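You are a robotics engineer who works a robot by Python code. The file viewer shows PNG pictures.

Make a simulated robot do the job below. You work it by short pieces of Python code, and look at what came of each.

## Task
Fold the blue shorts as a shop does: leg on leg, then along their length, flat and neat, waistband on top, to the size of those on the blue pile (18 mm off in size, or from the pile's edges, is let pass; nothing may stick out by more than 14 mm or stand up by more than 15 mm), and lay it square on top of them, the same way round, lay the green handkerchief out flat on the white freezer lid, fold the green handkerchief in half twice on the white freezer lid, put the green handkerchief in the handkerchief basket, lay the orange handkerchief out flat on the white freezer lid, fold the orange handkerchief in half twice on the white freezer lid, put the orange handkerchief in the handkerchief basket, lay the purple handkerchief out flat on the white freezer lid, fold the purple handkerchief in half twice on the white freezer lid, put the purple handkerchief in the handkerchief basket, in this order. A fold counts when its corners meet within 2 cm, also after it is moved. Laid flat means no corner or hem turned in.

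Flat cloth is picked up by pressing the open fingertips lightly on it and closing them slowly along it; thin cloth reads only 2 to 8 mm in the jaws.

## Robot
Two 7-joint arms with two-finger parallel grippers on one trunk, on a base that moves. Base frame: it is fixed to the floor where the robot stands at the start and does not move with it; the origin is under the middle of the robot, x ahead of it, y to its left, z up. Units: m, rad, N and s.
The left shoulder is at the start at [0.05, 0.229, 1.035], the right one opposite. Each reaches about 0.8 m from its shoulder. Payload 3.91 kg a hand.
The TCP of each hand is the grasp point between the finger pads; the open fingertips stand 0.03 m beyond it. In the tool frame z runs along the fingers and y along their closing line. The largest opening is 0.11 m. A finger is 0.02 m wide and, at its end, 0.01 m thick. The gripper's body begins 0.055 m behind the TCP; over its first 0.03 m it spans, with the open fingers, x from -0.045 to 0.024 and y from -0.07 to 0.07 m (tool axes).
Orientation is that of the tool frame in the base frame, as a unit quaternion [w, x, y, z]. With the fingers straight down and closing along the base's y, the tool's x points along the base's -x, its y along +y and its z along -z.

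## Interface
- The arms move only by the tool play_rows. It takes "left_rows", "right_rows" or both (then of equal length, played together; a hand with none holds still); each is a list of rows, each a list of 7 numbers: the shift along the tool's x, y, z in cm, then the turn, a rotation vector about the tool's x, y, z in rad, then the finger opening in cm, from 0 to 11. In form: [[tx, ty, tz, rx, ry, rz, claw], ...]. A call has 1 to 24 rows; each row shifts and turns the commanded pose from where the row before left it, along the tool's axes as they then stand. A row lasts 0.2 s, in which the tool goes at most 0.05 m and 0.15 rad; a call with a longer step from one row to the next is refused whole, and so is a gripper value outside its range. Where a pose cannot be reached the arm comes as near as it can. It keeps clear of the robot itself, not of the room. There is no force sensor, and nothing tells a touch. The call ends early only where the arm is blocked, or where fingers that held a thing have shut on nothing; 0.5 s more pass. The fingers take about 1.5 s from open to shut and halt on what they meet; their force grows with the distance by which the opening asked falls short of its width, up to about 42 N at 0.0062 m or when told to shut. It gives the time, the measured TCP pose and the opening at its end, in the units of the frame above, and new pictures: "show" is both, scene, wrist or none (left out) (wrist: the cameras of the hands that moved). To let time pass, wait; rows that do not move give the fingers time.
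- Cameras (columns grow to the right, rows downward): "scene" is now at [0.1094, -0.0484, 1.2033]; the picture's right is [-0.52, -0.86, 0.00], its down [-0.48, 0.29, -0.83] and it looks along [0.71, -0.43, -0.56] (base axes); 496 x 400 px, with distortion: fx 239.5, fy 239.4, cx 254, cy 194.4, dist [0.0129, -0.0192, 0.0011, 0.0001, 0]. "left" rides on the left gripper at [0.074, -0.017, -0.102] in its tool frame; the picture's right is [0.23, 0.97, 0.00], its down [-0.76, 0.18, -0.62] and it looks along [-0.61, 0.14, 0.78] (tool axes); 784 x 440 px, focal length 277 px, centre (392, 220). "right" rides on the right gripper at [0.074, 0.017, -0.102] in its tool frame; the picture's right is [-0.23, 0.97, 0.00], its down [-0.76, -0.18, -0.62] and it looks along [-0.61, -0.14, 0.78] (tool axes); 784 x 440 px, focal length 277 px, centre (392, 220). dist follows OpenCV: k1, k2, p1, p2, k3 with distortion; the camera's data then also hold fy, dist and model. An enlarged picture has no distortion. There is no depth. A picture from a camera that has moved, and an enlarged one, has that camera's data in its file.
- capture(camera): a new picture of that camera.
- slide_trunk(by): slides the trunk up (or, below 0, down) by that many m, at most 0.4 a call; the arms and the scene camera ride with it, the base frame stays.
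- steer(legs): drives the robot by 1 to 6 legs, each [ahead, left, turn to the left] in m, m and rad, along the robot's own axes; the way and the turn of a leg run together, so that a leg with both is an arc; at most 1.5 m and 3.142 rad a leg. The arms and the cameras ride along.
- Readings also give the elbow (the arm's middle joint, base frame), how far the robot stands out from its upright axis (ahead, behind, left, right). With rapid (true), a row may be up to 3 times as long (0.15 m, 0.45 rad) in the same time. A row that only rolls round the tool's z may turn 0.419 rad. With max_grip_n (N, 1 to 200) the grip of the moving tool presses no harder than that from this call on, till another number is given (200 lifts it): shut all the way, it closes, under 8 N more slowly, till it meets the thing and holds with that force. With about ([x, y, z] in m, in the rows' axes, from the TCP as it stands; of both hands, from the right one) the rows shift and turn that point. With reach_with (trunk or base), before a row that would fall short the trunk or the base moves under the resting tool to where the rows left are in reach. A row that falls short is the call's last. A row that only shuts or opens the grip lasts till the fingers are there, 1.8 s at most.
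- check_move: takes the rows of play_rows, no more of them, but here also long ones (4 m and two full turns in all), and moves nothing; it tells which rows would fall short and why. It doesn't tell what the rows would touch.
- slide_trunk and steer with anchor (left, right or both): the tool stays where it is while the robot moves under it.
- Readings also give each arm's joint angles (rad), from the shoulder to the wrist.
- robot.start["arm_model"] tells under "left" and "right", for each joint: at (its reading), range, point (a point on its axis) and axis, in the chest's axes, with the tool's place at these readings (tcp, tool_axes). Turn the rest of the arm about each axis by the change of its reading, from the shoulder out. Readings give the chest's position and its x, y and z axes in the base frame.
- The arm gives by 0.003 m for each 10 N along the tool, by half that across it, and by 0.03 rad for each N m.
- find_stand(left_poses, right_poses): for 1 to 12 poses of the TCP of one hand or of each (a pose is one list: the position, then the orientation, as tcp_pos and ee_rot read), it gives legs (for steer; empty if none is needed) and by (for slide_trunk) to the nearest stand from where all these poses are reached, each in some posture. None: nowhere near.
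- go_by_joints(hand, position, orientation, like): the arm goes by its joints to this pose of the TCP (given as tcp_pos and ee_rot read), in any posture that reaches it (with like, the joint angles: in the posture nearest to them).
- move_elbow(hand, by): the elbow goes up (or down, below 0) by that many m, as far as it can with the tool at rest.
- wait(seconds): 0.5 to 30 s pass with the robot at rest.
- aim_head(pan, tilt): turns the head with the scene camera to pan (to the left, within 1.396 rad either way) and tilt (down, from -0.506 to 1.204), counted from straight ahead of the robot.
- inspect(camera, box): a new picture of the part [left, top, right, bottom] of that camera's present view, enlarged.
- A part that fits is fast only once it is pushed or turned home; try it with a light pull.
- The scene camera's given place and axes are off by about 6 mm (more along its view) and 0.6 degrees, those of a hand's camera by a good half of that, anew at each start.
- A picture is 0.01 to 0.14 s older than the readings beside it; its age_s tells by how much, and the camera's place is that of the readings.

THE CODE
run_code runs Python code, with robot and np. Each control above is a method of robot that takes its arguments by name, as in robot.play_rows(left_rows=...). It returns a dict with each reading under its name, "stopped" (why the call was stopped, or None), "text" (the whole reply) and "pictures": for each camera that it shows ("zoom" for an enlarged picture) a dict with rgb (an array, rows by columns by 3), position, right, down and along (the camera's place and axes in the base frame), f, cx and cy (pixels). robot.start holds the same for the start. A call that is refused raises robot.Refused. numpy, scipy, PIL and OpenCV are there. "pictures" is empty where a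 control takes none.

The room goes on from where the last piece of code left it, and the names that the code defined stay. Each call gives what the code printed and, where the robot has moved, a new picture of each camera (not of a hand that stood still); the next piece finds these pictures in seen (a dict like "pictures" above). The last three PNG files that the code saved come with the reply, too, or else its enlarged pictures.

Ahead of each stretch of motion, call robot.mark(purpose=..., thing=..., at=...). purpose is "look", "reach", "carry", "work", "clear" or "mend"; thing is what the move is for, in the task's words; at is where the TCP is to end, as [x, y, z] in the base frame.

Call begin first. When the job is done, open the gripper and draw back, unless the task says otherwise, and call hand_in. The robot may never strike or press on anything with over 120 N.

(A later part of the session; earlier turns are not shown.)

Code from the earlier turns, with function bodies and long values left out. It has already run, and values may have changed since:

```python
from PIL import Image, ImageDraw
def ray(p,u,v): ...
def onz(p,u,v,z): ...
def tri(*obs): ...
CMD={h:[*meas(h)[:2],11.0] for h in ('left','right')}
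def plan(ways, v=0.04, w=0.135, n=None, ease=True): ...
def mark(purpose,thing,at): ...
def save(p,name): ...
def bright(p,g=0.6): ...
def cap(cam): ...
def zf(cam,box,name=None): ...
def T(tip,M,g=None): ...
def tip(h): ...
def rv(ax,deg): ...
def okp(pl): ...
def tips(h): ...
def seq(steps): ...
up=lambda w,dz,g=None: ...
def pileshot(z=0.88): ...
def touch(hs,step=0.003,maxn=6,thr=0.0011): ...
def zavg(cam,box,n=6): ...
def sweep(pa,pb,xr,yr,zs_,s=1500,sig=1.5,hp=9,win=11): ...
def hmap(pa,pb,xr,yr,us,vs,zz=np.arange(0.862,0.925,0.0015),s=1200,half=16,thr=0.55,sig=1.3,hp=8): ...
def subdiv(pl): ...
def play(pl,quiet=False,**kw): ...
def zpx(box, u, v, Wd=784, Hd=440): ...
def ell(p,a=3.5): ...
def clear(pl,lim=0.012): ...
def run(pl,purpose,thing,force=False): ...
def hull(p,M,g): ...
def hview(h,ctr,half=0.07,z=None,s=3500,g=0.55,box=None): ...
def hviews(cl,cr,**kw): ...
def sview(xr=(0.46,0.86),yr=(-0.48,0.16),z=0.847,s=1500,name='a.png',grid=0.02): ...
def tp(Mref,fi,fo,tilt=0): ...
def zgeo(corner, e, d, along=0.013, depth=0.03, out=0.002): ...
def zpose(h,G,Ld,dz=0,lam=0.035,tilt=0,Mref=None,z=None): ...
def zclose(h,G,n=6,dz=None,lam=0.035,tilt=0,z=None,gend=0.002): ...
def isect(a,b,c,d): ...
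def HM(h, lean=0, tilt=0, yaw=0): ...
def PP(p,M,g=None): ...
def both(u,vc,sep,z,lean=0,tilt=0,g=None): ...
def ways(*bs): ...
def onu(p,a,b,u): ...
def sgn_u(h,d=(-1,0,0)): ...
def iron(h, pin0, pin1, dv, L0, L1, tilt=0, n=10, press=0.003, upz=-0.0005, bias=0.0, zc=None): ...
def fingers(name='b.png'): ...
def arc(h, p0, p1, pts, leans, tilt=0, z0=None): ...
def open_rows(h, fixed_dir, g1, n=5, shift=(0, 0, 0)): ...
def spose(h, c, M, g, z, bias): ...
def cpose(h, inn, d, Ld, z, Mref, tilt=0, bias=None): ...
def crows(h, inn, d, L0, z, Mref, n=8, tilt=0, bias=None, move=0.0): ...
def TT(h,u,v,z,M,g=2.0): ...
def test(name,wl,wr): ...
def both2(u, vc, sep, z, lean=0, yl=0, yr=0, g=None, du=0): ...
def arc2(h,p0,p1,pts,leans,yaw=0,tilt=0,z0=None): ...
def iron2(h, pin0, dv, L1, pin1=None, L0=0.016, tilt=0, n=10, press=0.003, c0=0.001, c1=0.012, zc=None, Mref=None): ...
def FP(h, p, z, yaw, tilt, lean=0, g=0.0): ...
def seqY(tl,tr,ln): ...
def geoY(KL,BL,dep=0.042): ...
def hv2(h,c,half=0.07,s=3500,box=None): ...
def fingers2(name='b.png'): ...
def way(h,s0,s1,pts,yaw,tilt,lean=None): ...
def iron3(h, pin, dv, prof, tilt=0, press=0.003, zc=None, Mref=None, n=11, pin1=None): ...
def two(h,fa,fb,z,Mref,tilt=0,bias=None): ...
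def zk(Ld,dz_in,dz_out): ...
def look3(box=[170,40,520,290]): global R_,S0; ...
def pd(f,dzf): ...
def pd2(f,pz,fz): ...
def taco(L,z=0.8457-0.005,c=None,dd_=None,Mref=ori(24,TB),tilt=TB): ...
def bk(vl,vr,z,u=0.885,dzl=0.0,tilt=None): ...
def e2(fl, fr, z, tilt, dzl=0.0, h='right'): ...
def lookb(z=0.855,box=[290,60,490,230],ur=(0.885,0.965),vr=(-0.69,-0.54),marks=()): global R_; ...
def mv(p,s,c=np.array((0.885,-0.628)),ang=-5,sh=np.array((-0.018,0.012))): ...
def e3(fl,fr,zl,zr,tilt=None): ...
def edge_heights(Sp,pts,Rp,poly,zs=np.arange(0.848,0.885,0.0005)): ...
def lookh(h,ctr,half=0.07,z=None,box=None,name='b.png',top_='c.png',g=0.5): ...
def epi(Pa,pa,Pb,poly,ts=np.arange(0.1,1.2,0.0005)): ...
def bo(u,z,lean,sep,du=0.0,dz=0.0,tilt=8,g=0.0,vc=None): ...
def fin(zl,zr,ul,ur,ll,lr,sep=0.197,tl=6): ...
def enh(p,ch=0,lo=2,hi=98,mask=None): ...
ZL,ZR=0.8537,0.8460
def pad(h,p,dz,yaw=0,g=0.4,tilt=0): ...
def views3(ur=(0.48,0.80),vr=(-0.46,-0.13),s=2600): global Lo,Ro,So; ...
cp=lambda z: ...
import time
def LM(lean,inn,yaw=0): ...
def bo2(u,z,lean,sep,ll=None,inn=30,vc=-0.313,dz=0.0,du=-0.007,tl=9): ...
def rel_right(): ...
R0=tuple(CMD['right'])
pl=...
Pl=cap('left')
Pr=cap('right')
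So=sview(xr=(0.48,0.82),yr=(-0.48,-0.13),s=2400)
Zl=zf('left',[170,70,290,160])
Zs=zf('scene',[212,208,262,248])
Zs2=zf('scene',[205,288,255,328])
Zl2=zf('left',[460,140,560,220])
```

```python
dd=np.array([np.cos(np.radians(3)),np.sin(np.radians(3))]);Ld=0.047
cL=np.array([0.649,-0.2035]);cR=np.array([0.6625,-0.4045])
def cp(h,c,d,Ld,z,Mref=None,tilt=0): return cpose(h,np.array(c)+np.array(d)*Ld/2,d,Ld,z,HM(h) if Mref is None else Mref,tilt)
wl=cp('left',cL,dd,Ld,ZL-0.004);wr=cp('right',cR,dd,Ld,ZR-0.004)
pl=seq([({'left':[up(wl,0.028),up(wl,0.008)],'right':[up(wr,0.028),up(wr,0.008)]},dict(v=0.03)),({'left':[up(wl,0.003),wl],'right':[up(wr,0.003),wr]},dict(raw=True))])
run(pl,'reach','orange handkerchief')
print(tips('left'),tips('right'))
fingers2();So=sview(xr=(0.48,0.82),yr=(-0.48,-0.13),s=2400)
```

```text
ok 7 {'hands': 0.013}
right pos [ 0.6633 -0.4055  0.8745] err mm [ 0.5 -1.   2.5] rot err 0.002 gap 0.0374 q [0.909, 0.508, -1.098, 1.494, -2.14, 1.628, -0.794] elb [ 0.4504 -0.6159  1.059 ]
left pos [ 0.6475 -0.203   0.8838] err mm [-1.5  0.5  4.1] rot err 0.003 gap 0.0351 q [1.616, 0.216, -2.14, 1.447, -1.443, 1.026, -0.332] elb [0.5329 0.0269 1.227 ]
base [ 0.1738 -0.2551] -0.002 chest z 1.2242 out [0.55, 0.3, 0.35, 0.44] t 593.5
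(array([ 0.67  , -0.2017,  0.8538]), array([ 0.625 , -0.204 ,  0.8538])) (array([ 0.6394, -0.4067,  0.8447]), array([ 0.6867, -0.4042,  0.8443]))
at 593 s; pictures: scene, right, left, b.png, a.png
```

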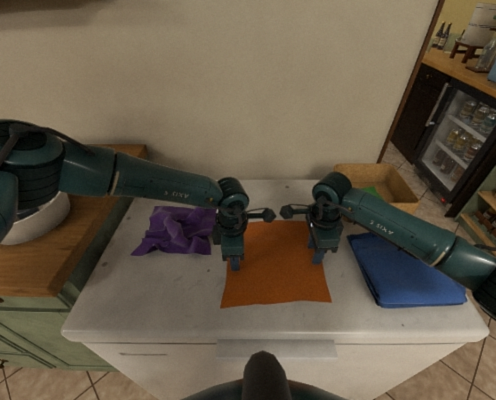

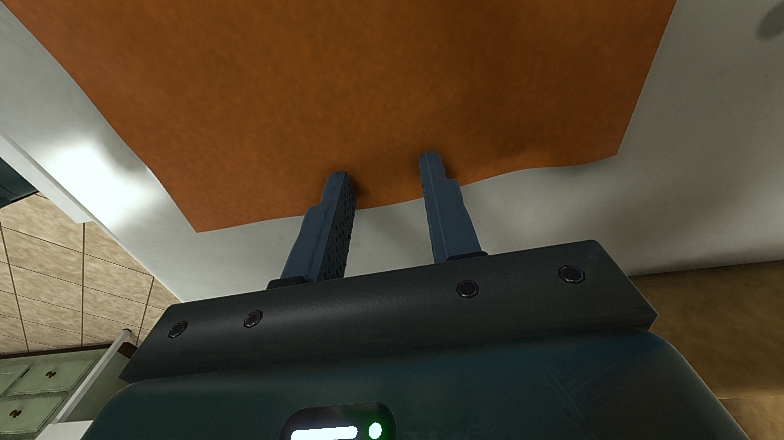

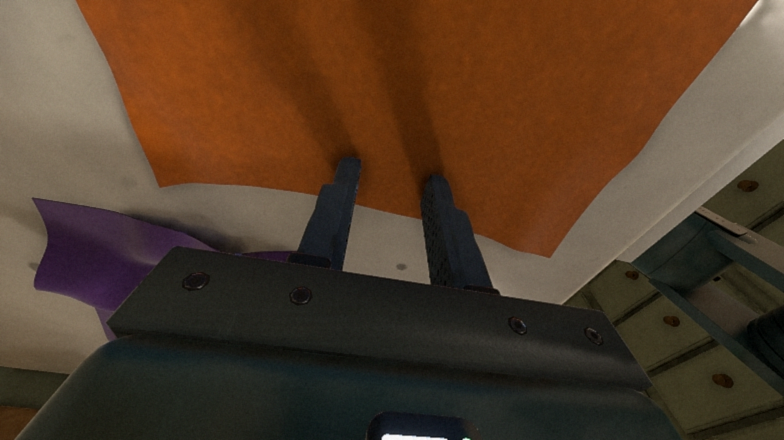

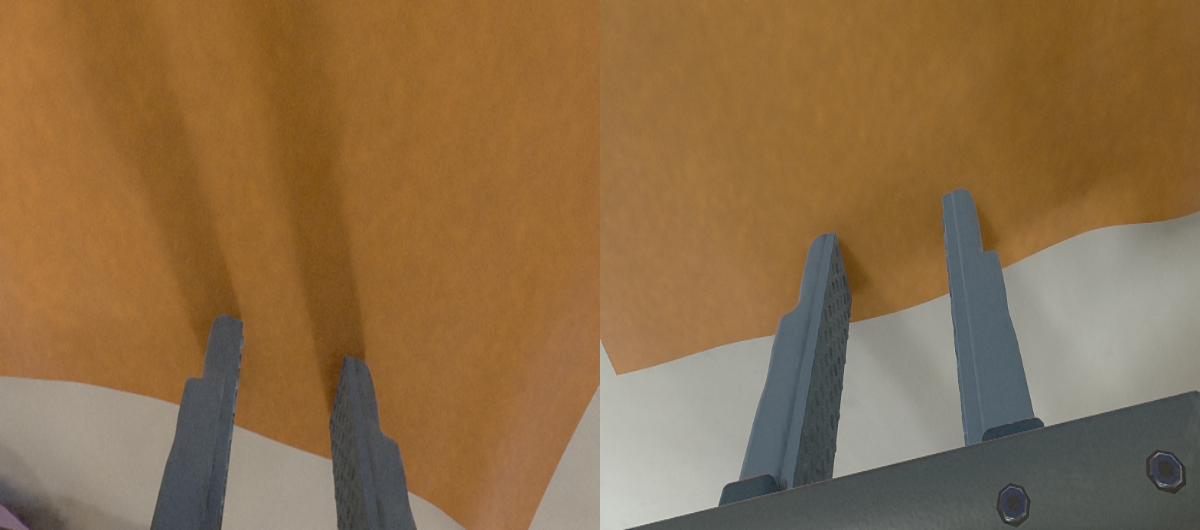

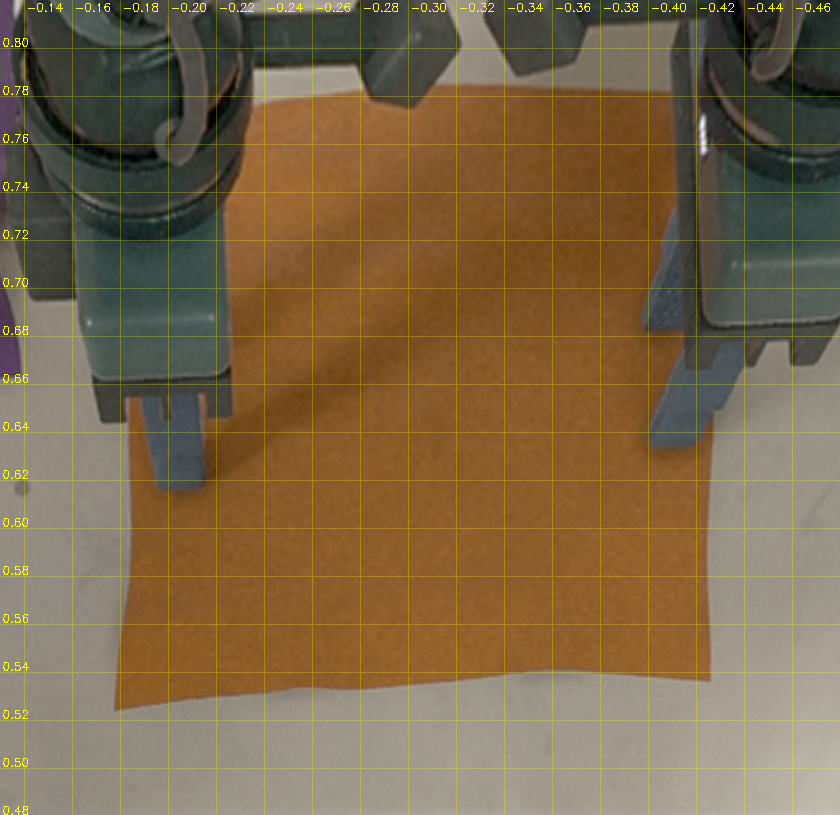

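```python
Pl=cap('left');Pr=cap('right')
print('NL',onz(Pl,550,257,0.8538),'FL',tri((Pl,160,187),(Zl,286,274)),'NR',onz(Pr,197,232,0.8448),'FR',onz(Pr,618,154,0.8448),onz(Pr,618,154,0.848))
zl_,zr_=ZL-0.005,ZR-0.0055
def closeplan(cs,d,Ls,zs,refs=None):
    return {h:[ (lambda q:(q[0],q[1],max(0,(L-0.01)*100)))(cp(h,cs[h],d,max(L,0.012),zs[h],None if refs is None else refs[h])) for L in Ls] for h in cs}
cs={'left':cL,'right':cR};zs={'left':zl_,'right':zr_}
```

```text
NL [ 0.529  -0.1769  0.8538] FL (array([ 0.7599, -0.1745,  0.8651]), [0.0005, 0.0005]) NR [ 0.5389 -0.4227  0.8448] FR [ 0.7825 -0.4113  0.8448] [ 0.7801 -0.4094  0.848 ]
at 593 s; pictures: none, as the robot has not moved
```

```python
mark('reach','orange handkerchief',CMD['right'][0])
play(closeplan(cs,dd,[0.047,0.0425,0.038,0.0335,0.029],zs));fingers2()
Pl=cap('left');Pr=cap('right');save(bright(Pl,0.55),'a.png');save(bright(Pr,0.55),'c.png')
```

```text
left pos [ 0.6473 -0.2032  0.8837] err mm [-1.7  0.3  5. ] rot err 0.005 gap 0.0174 q [1.616, 0.216, -2.14, 1.447, -1.443, 1.026, -0.33] elb [0.5329 0.0269 1.227 ]
right pos [ 0.6628 -0.4049  0.8744] err mm [-0.  -0.4  3.9] rot err 0.004 gap 0.0168 q [0.909, 0.508, -1.1, 1.497, -2.142, 1.628, -0.792] elb [ 0.4504 -0.6159  1.059 ]
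base [ 0.1739 -0.255 ] -0.002 chest z 1.2239 out [0.55, 0.3, 0.35, 0.44] t 595.3
at 595 s; pictures: scene, right, left, b.png, a.png, c.png
```

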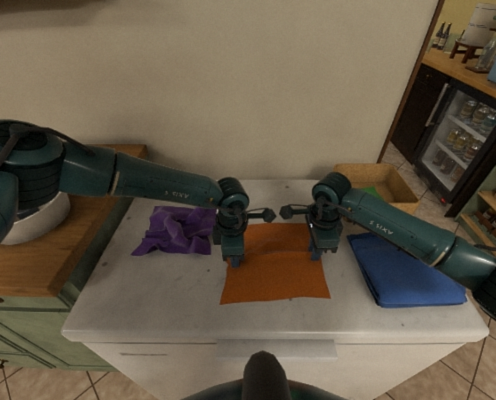

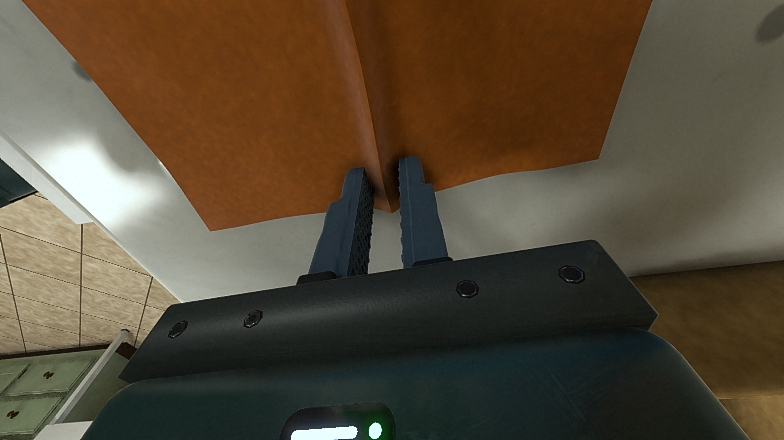

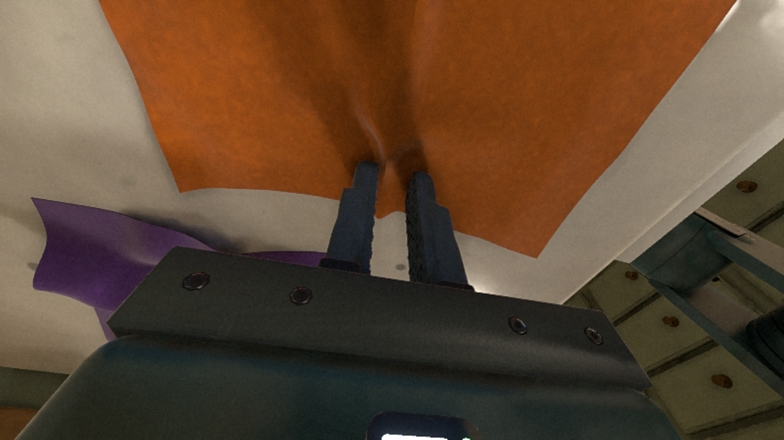

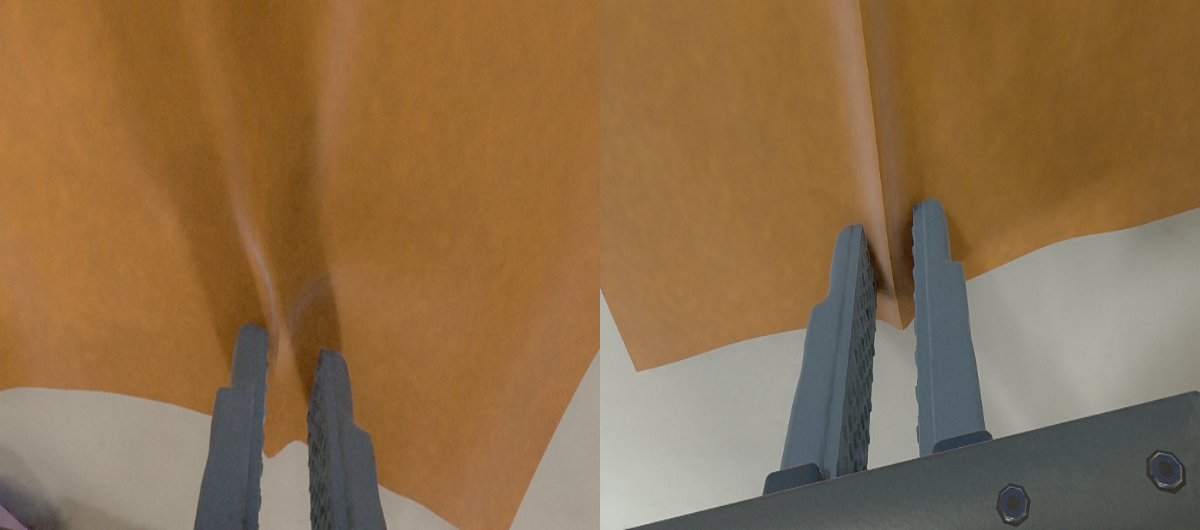

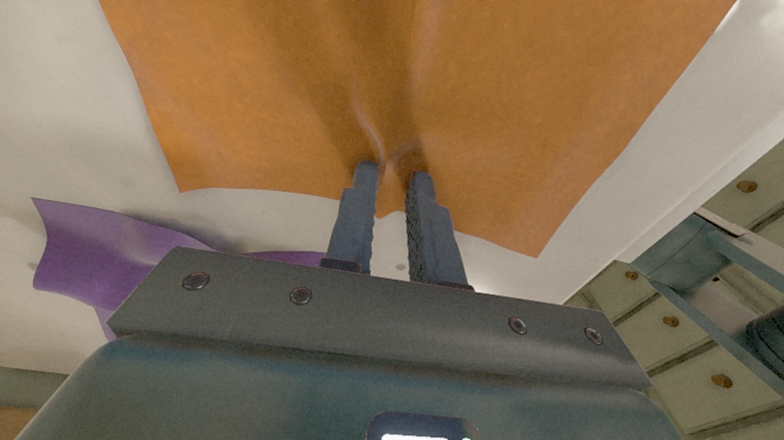

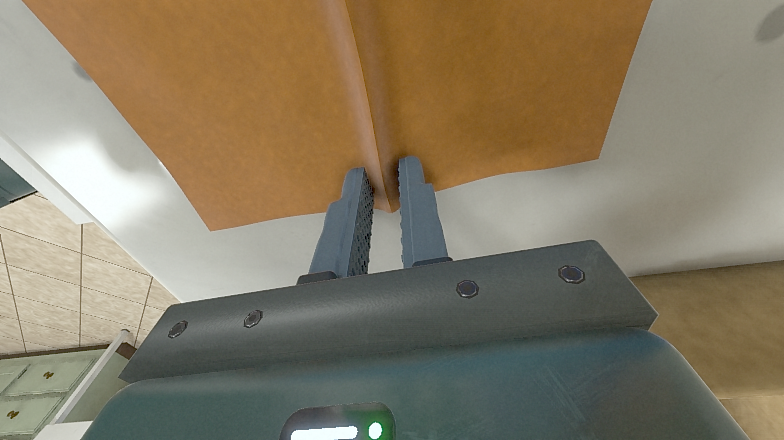

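```python
print('NL',onz(Pl,537,257,0.8538),'FL',onz(Pl,179,192,0.865),'NR',onz(Pr,210,231,0.8448),'FR',onz(Pr,598,159,0.8448))
play(closeplan(cs,dd,[0.0245,0.020,0.0155,0.01,0.01],zs));fingers2()
Pl=cap('left');Pr=cap('right');save(bright(Pl,0.55),'a.png');save(bright(Pr,0.55),'c.png')
```

```text
NL [ 0.5371 -0.175   0.8538] FL [ 0.7505 -0.174   0.865 ] NR [ 0.5475 -0.4229  0.8448] FR [ 0.7731 -0.4119  0.8448]
left pos [ 0.6478 -0.2034  0.8837] err mm [-1.2  0.1  5. ] rot err 0.003 gap 0.0014 q [1.616, 0.218, -2.138, 1.449, -1.447, 1.025, -0.332] elb [0.5326 0.0282 1.2271]
right pos [ 0.6631 -0.4048  0.8745] err mm [ 0.4 -0.3  4. ] rot err 0.007 gap 0.002 q [0.908, 0.508, -1.1, 1.497, -2.142, 1.623, -0.791] elb [ 0.4504 -0.6159  1.059 ]
base [ 0.1739 -0.255 ] -0.002 chest z 1.224 out [0.55, 0.3, 0.35, 0.44] t 597.3
at 597 s; pictures: scene, right, left, b.png, a.png, c.png
```

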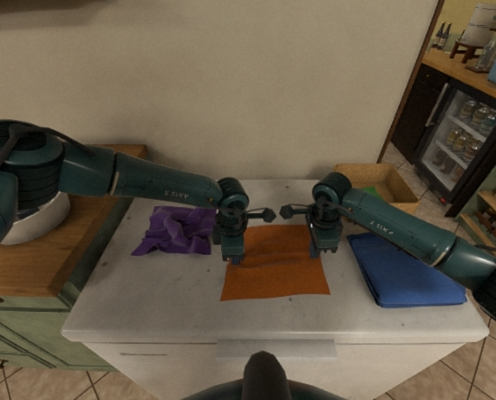

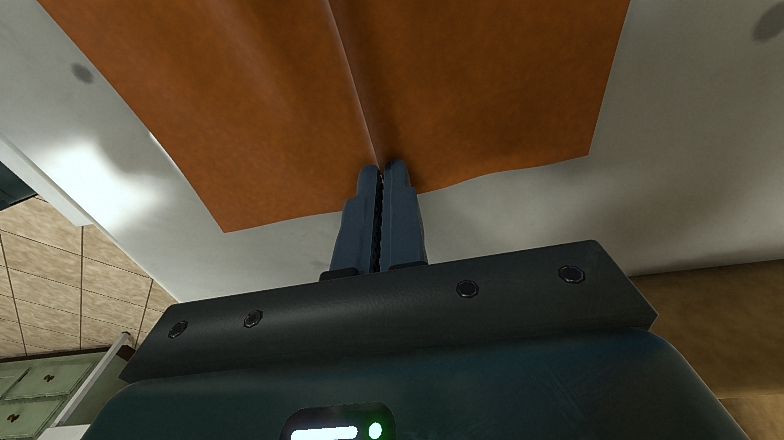

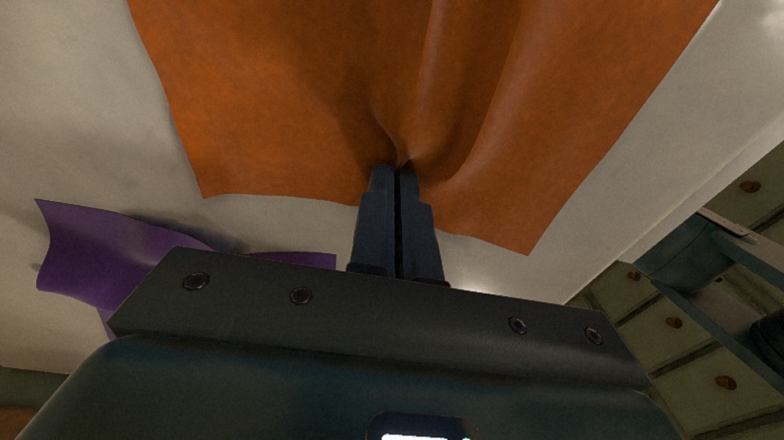

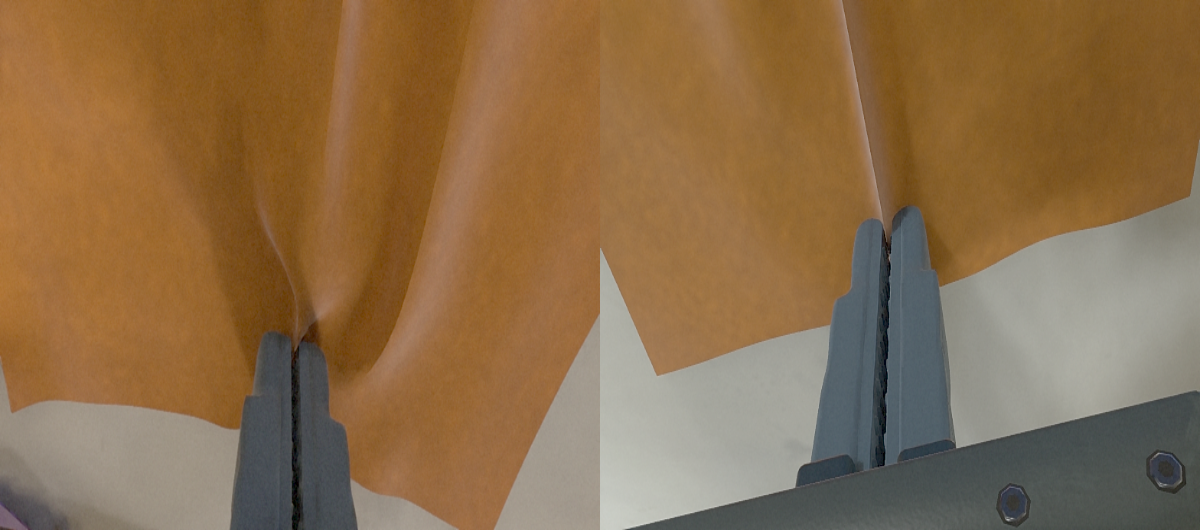

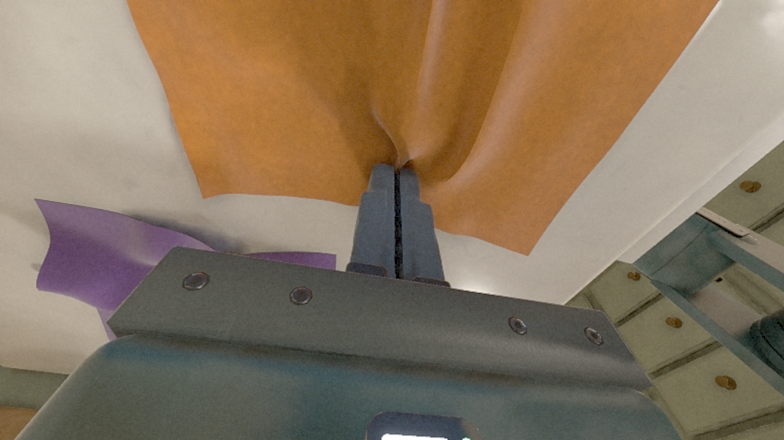

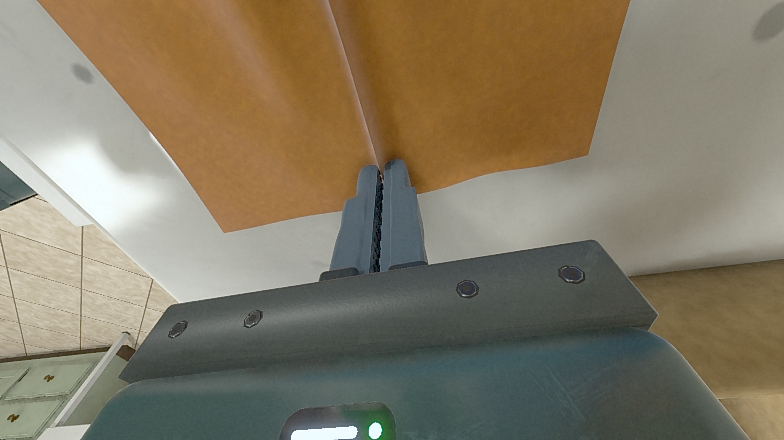

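```python
print('NL',onz(Pl,528,255,0.8538),'FL',onz(Pl,203,198,0.865),'NR',onz(Pr,224,233,0.8448),'FR',onz(Pr,588,155,0.8448))
Zl=zf('left',[340,110,560,270]);save(bright(Zl,0.55),'b.png')
So=sview(xr=(0.52,0.80),yr=(-0.46,-0.15),s=2800)
Zs=zf('scene',[212,240,272,300]);save(bright(Zs,0.6),'c.png')
```

```text
NL [ 0.545  -0.1752  0.8538] FL [ 0.7402 -0.1739  0.865 ] NR [ 0.5562 -0.425   0.8448] FR [ 0.7683 -0.4091  0.8448]
at 597 s; pictures: b.png, a.png, c.png
```

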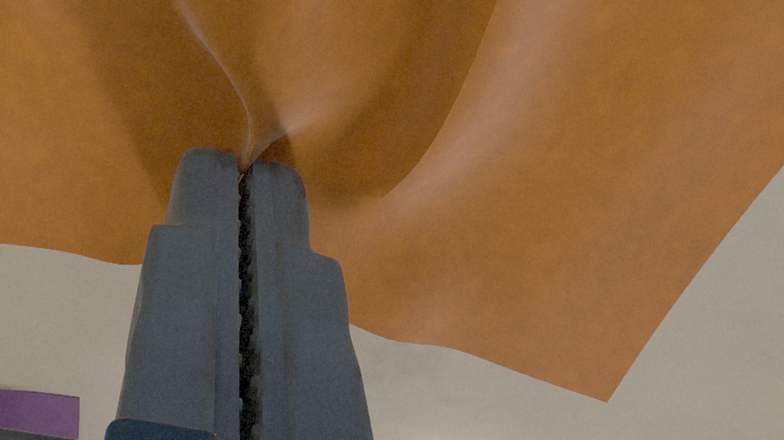

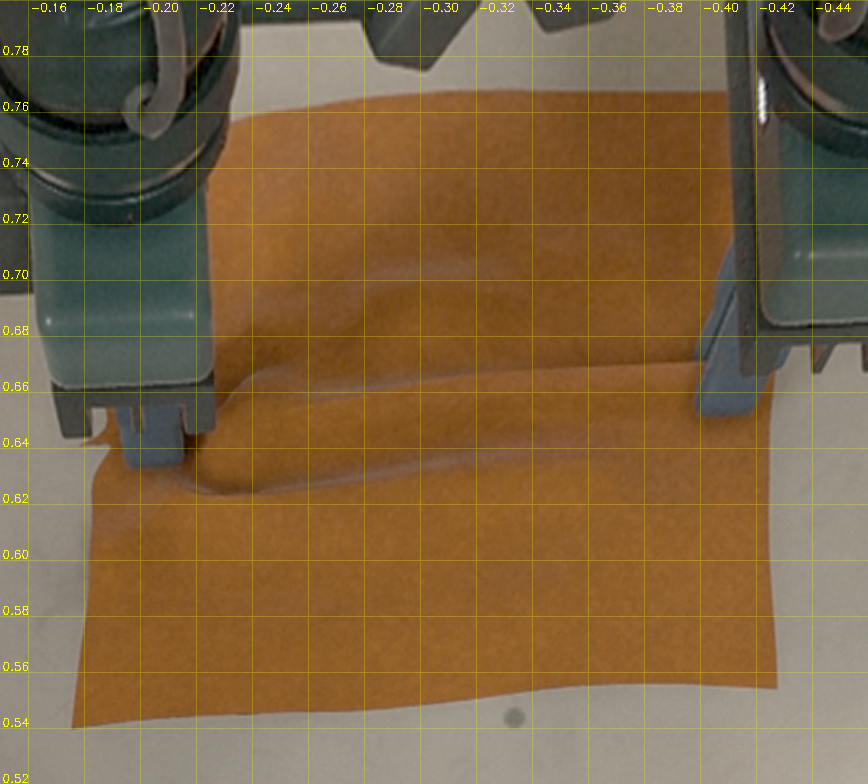

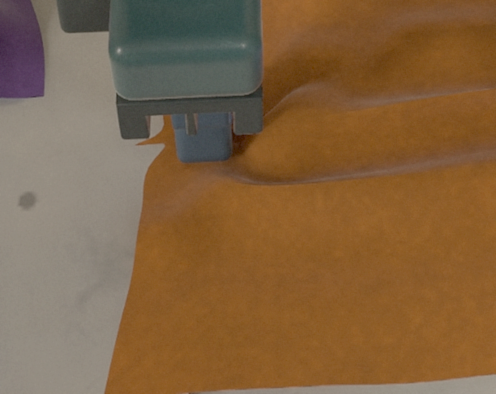

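```python
def f1(uL,uR,z,lean,tl=6,sep=0.204,vc=-0.304,g=0.0,yaw=0):
    return {'left':PP((uL,vc+sep/2,z+0.008),HM('left',lean,tl,yaw),g),'right':PP((uR,vc-sep/2,z),HM('right',lean,tl,yaw),g)}
pl=plan(ways(f1(0.652,0.6635,0.87,0,1,0.202,yaw=2.5),f1(0.668,0.674,0.93,3,4,0.203,yaw=1),f1(0.685,0.685,0.982,6,6,0.204)),v=0.022)
run(pl,'work','orange handkerchief');time.sleep(1.5)
Zs=zf('scene',[200,170,350,290]);save(bright(Zs,0.6),'a.png');fingers2()
```

```text
ok 7 {'hands': 0.016}
left pos [ 0.6803 -0.1994  1.0214] err mm [-1.6 -0.5  1.7] rot err 0.006 gap 0.0012 q [1.847, 0.354, -1.997, 1.552, -1.34, 1.122, -0.454] elb [0.5144 0.0674 1.2969]
right pos [ 0.6822 -0.409   1.0141] err mm [0.3 0.1 2.4] rot err 0.006 gap 0.002 q [1.065, 0.572, -0.925, 1.663, -2.0, 1.78, -0.712] elb [ 0.4655 -0.6349  1.104 ]
base [ 0.1739 -0.255 ] -0.002 chest z 1.2239 out [0.56, 0.3, 0.39, 0.46] t 599.2
at 601 s; pictures: scene, right, left, a.png, b.png
```

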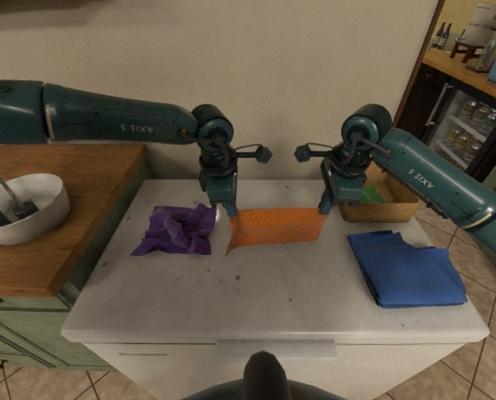

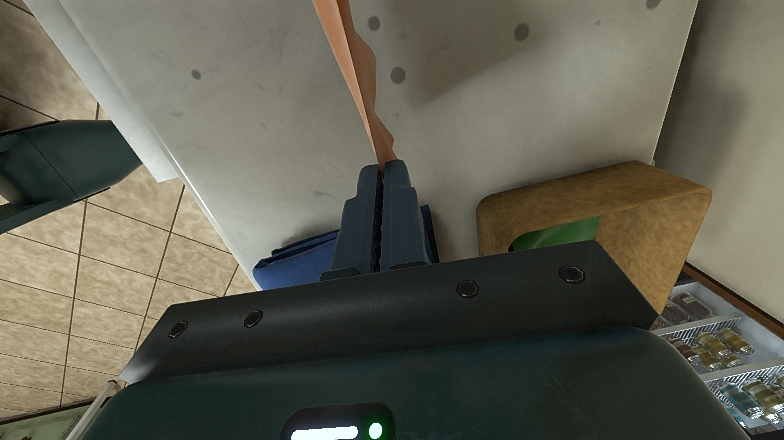

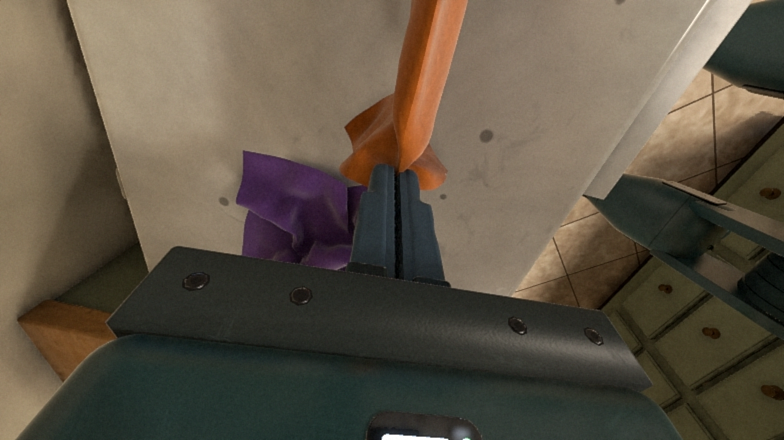

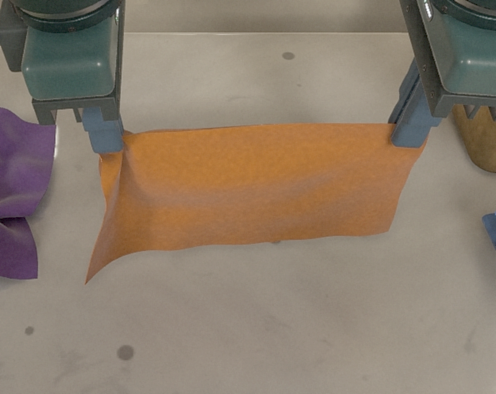

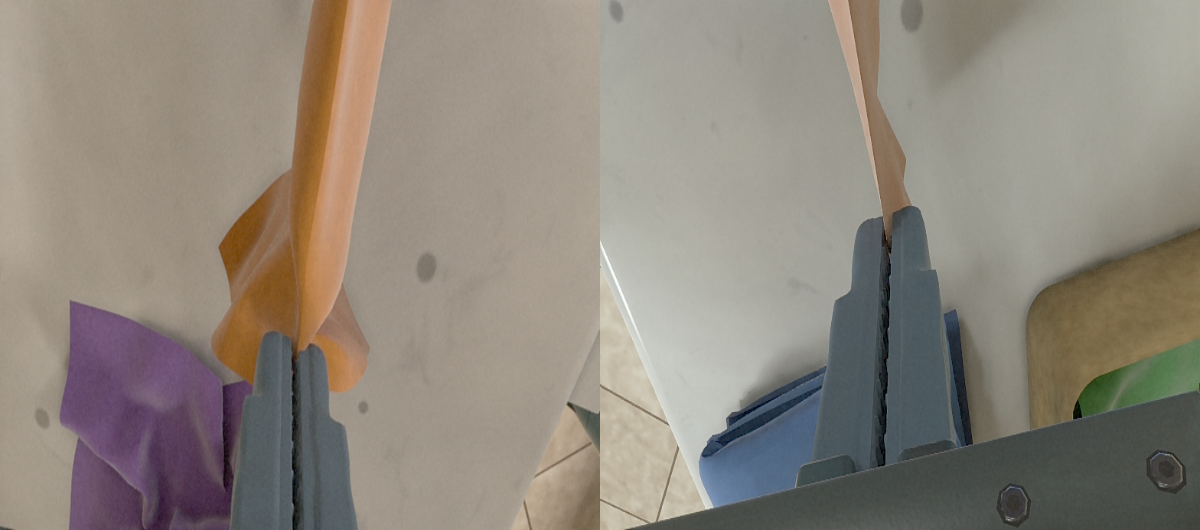

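```python
Zs=zf('scene',[212,200,272,262]);save(bright(Zs,0.6),'a.png')
Zl=zf('left',[320,80,470,210]);save(bright(Zl,0.55),'b.png')
Zr=zf('right',[200,0,440,200]);save(bright(Zr,0.55),'c.png')
```

```text
at 601 s; pictures: a.png, b.png, c.png
```

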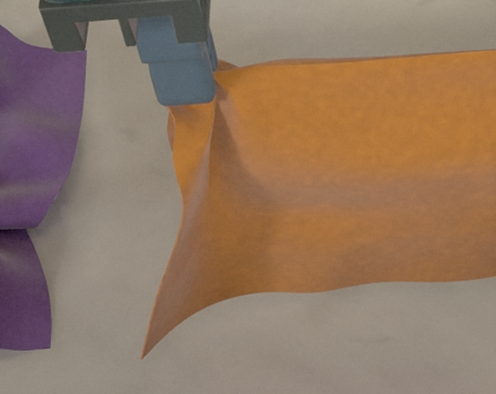

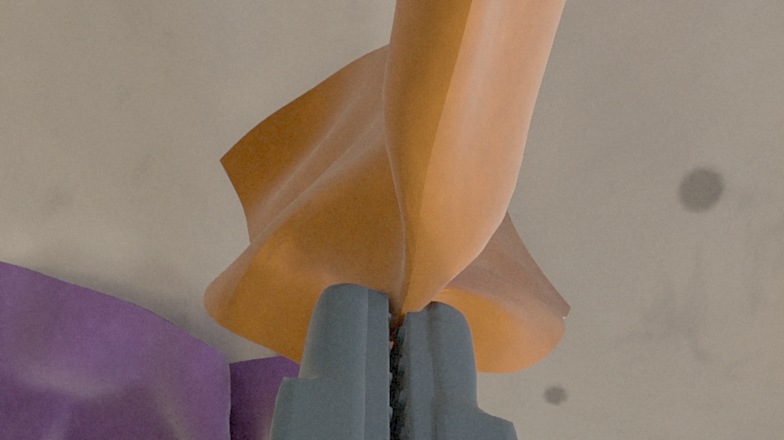

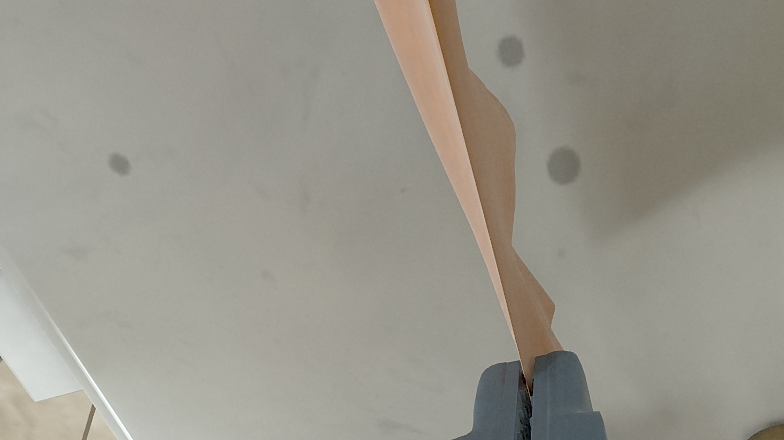

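```python
pl=plan(ways(f1(0.692,0.692,0.958,10,6,0.205,-0.303),f1(0.658,0.658,0.924,18,6,0.205,-0.312),f1(0.618,0.618,0.892,26,6,0.205,-0.319)),v=0.02)
run(pl,'work','orange handkerchief')
Zs=zf('scene',[200,200,350,310]);save(bright(Zs,0.6),'a.png')
Zl=zf('left',[250,20,530,250]);save(bright(Zl,0.55),'b.png')
Zr=zf('right',[300,20,600,250]);save(bright(Zr,0.55),'c.png')
```

```text
ok 7 {'hands': 0.043}
left pos [ 0.6039 -0.214   0.9296] err mm [-1.  -0.7  2.8] rot err 0.005 gap 0.0012 q [1.77, 0.298, -2.211, 2.0, -2.197, 0.972, 0.386] elb [0.5236 0.0535 1.2709]
right pos [ 0.6057 -0.4256  0.9211] err mm [ 0.8 -1.   2.3] rot err 0.005 gap 0.002 q [0.686, 0.855, -1.026, 2.14, -2.473, 1.389, -0.501] elb [ 0.3694 -0.7026  1.0621]
base [ 0.1739 -0.255 ] -0.002 chest z 1.2232 out [0.46, 0.3, 0.37, 0.52] t 602.9
at 603 s; pictures: scene, right, left, a.png, b.png, c.png
```

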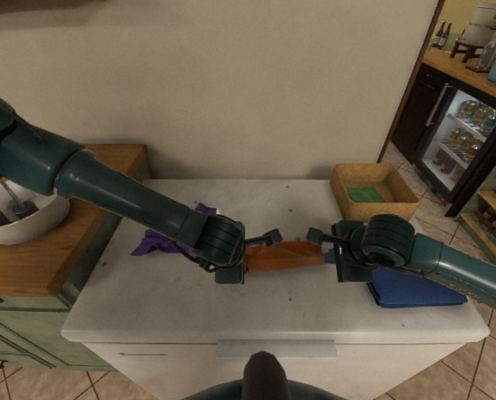

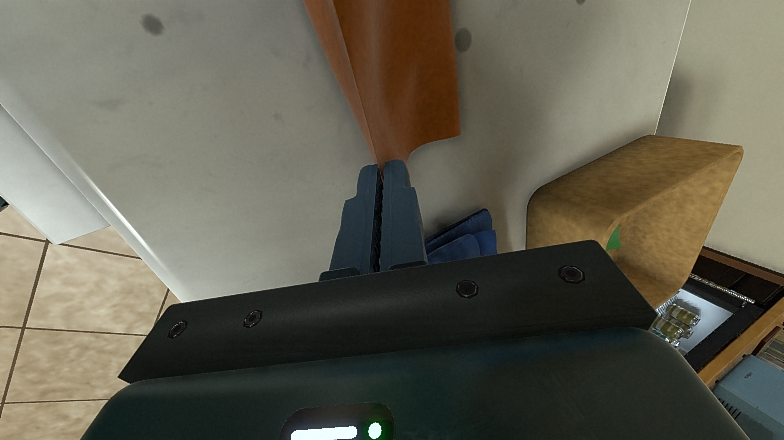

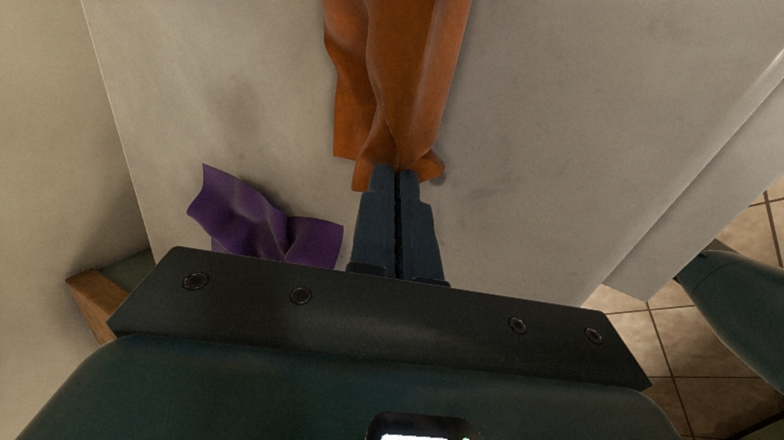

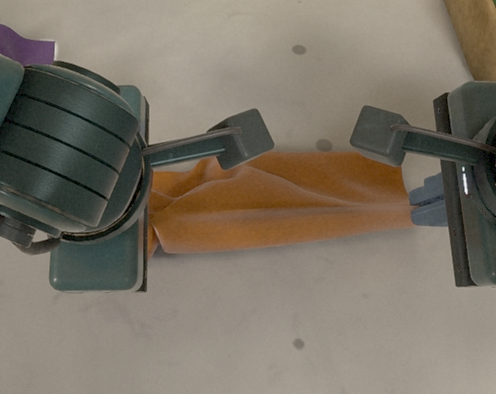

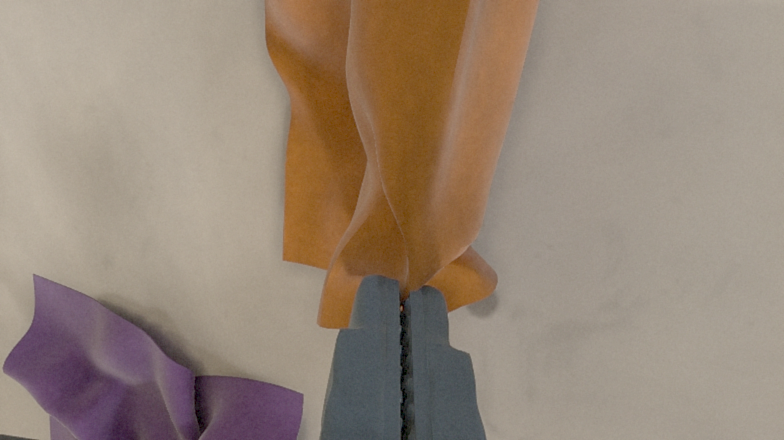

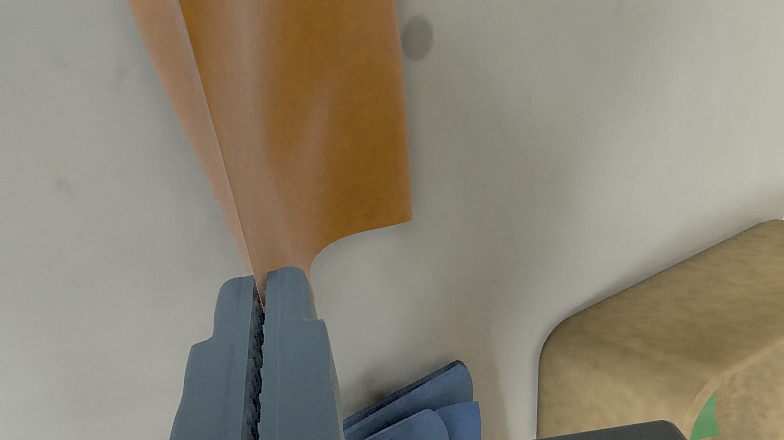

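```python
pl=plan(ways(f1(0.586,0.586,0.880,32,6,0.205,-0.320),f1(0.563,0.563,0.866,38,6,0.205,-0.320),f1(0.553,0.553,0.8555,42,6,0.205,-0.320)),v=0.016)
run(pl,'work','orange handkerchief')
So=sview(xr=(0.50,0.74),yr=(-0.48,-0.16),s=2800)
Zl=zf('left',[230,20,510,250]);save(bright(Zl,0.55),'b.png')
Zr=zf('right',[300,20,600,250]);save(bright(Zr,0.55),'c.png')
```

```text
right hand would fall short: row 5, 6 (row 5: joint 5 at its end (1 is at the shoulder); short by 0.014 m and 0.052 rad; another posture of the arm re 6 {'hands': 0.043}
NOT RUN
at 603 s; pictures: scene, a.png, b.png, c.png
```

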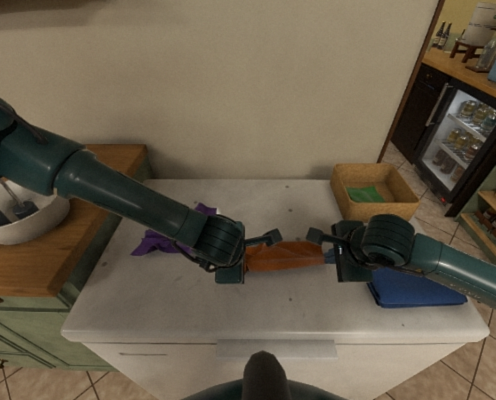

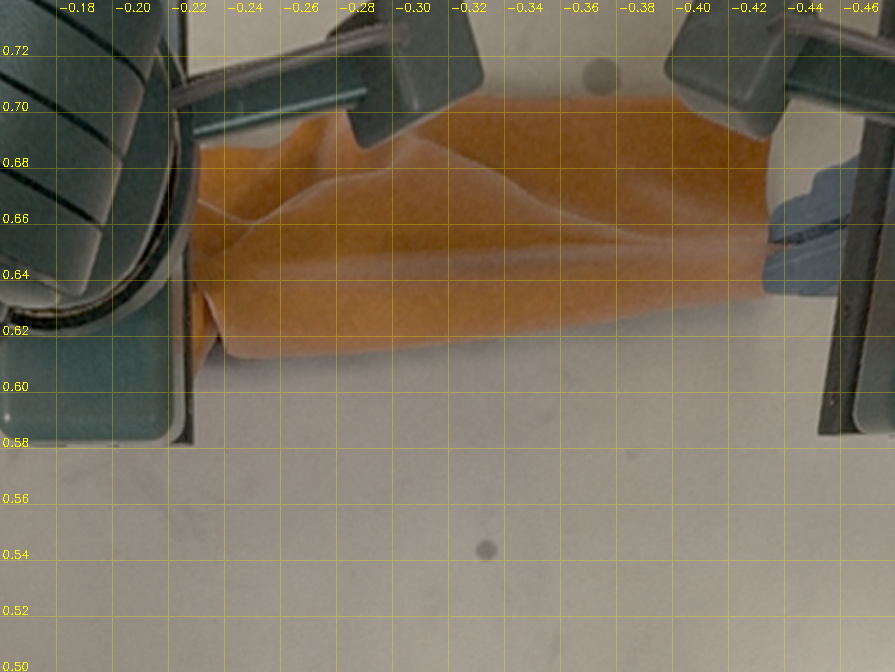

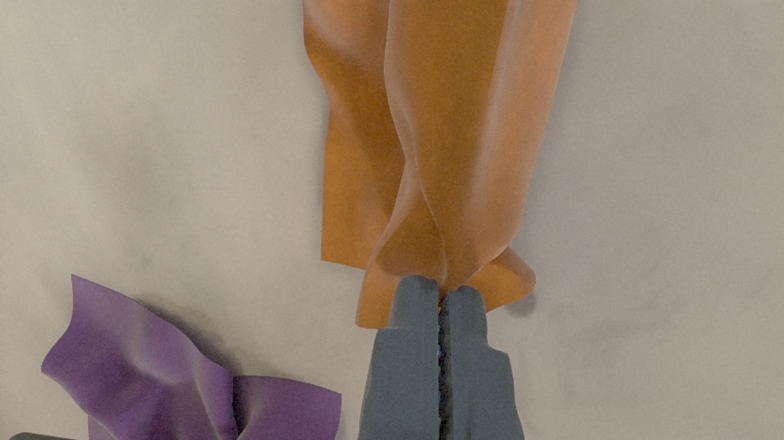

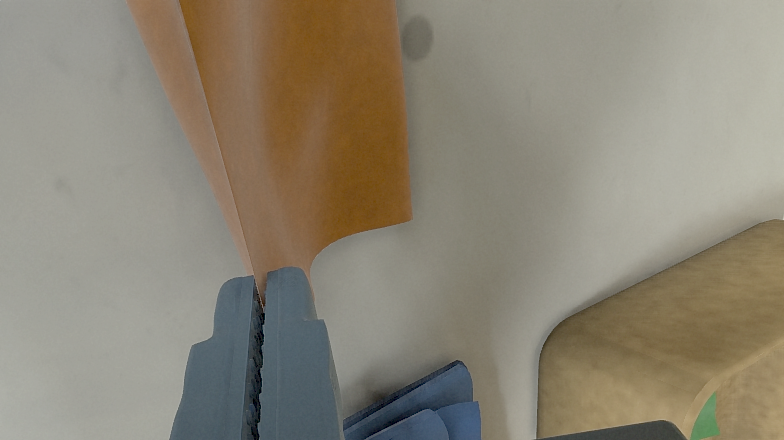

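```python
for ln in (37,35,33):
    pl=plan(ways(f1(0.588,0.588,0.880,30,6,0.205,-0.320),f1(0.568,0.568,0.866,ln-2,6,0.205,-0.320),f1(0.559,0.559,0.8555,ln,6,0.205,-0.320)),v=0.016)
    if okp(pl)=='ok': break
print(ln);run(pl,'work','orange handkerchief')
So=sview(xr=(0.50,0.74),yr=(-0.48,-0.16),s=2800)
Zl=zf('left',[230,20,510,250]);save(bright(Zl,0.55),'b.png')
Zr=zf('right',[300,20,600,250]);save(bright(Zr,0.55),'c.png')
```

```text
33
ok 5 {'hands': 0.043}
left pos [ 0.5407 -0.2137  0.8898] err mm [-2.1  0.7  1.3] rot err 0.008 gap 0.0012 q [1.614, 0.227, -2.285, 2.154, -2.567, 1.211, 0.719] elb [0.5322 0.0322 1.2252]
right pos [ 0.5426 -0.4261  0.8816] err mm [-0.1 -0.5  1.1] rot err 0.006 gap 0.002 q [0.457, 0.948, -1.121, 2.302, -2.854, 1.272, -0.328] elb [ 0.3177 -0.7216  1.053 ]
base [ 0.1739 -0.255 ] -0.002 chest z 1.2242 out [0.42, 0.3, 0.35, 0.54] t 604.6
at 605 s; pictures: scene, right, left, a.png, b.png, c.png
```

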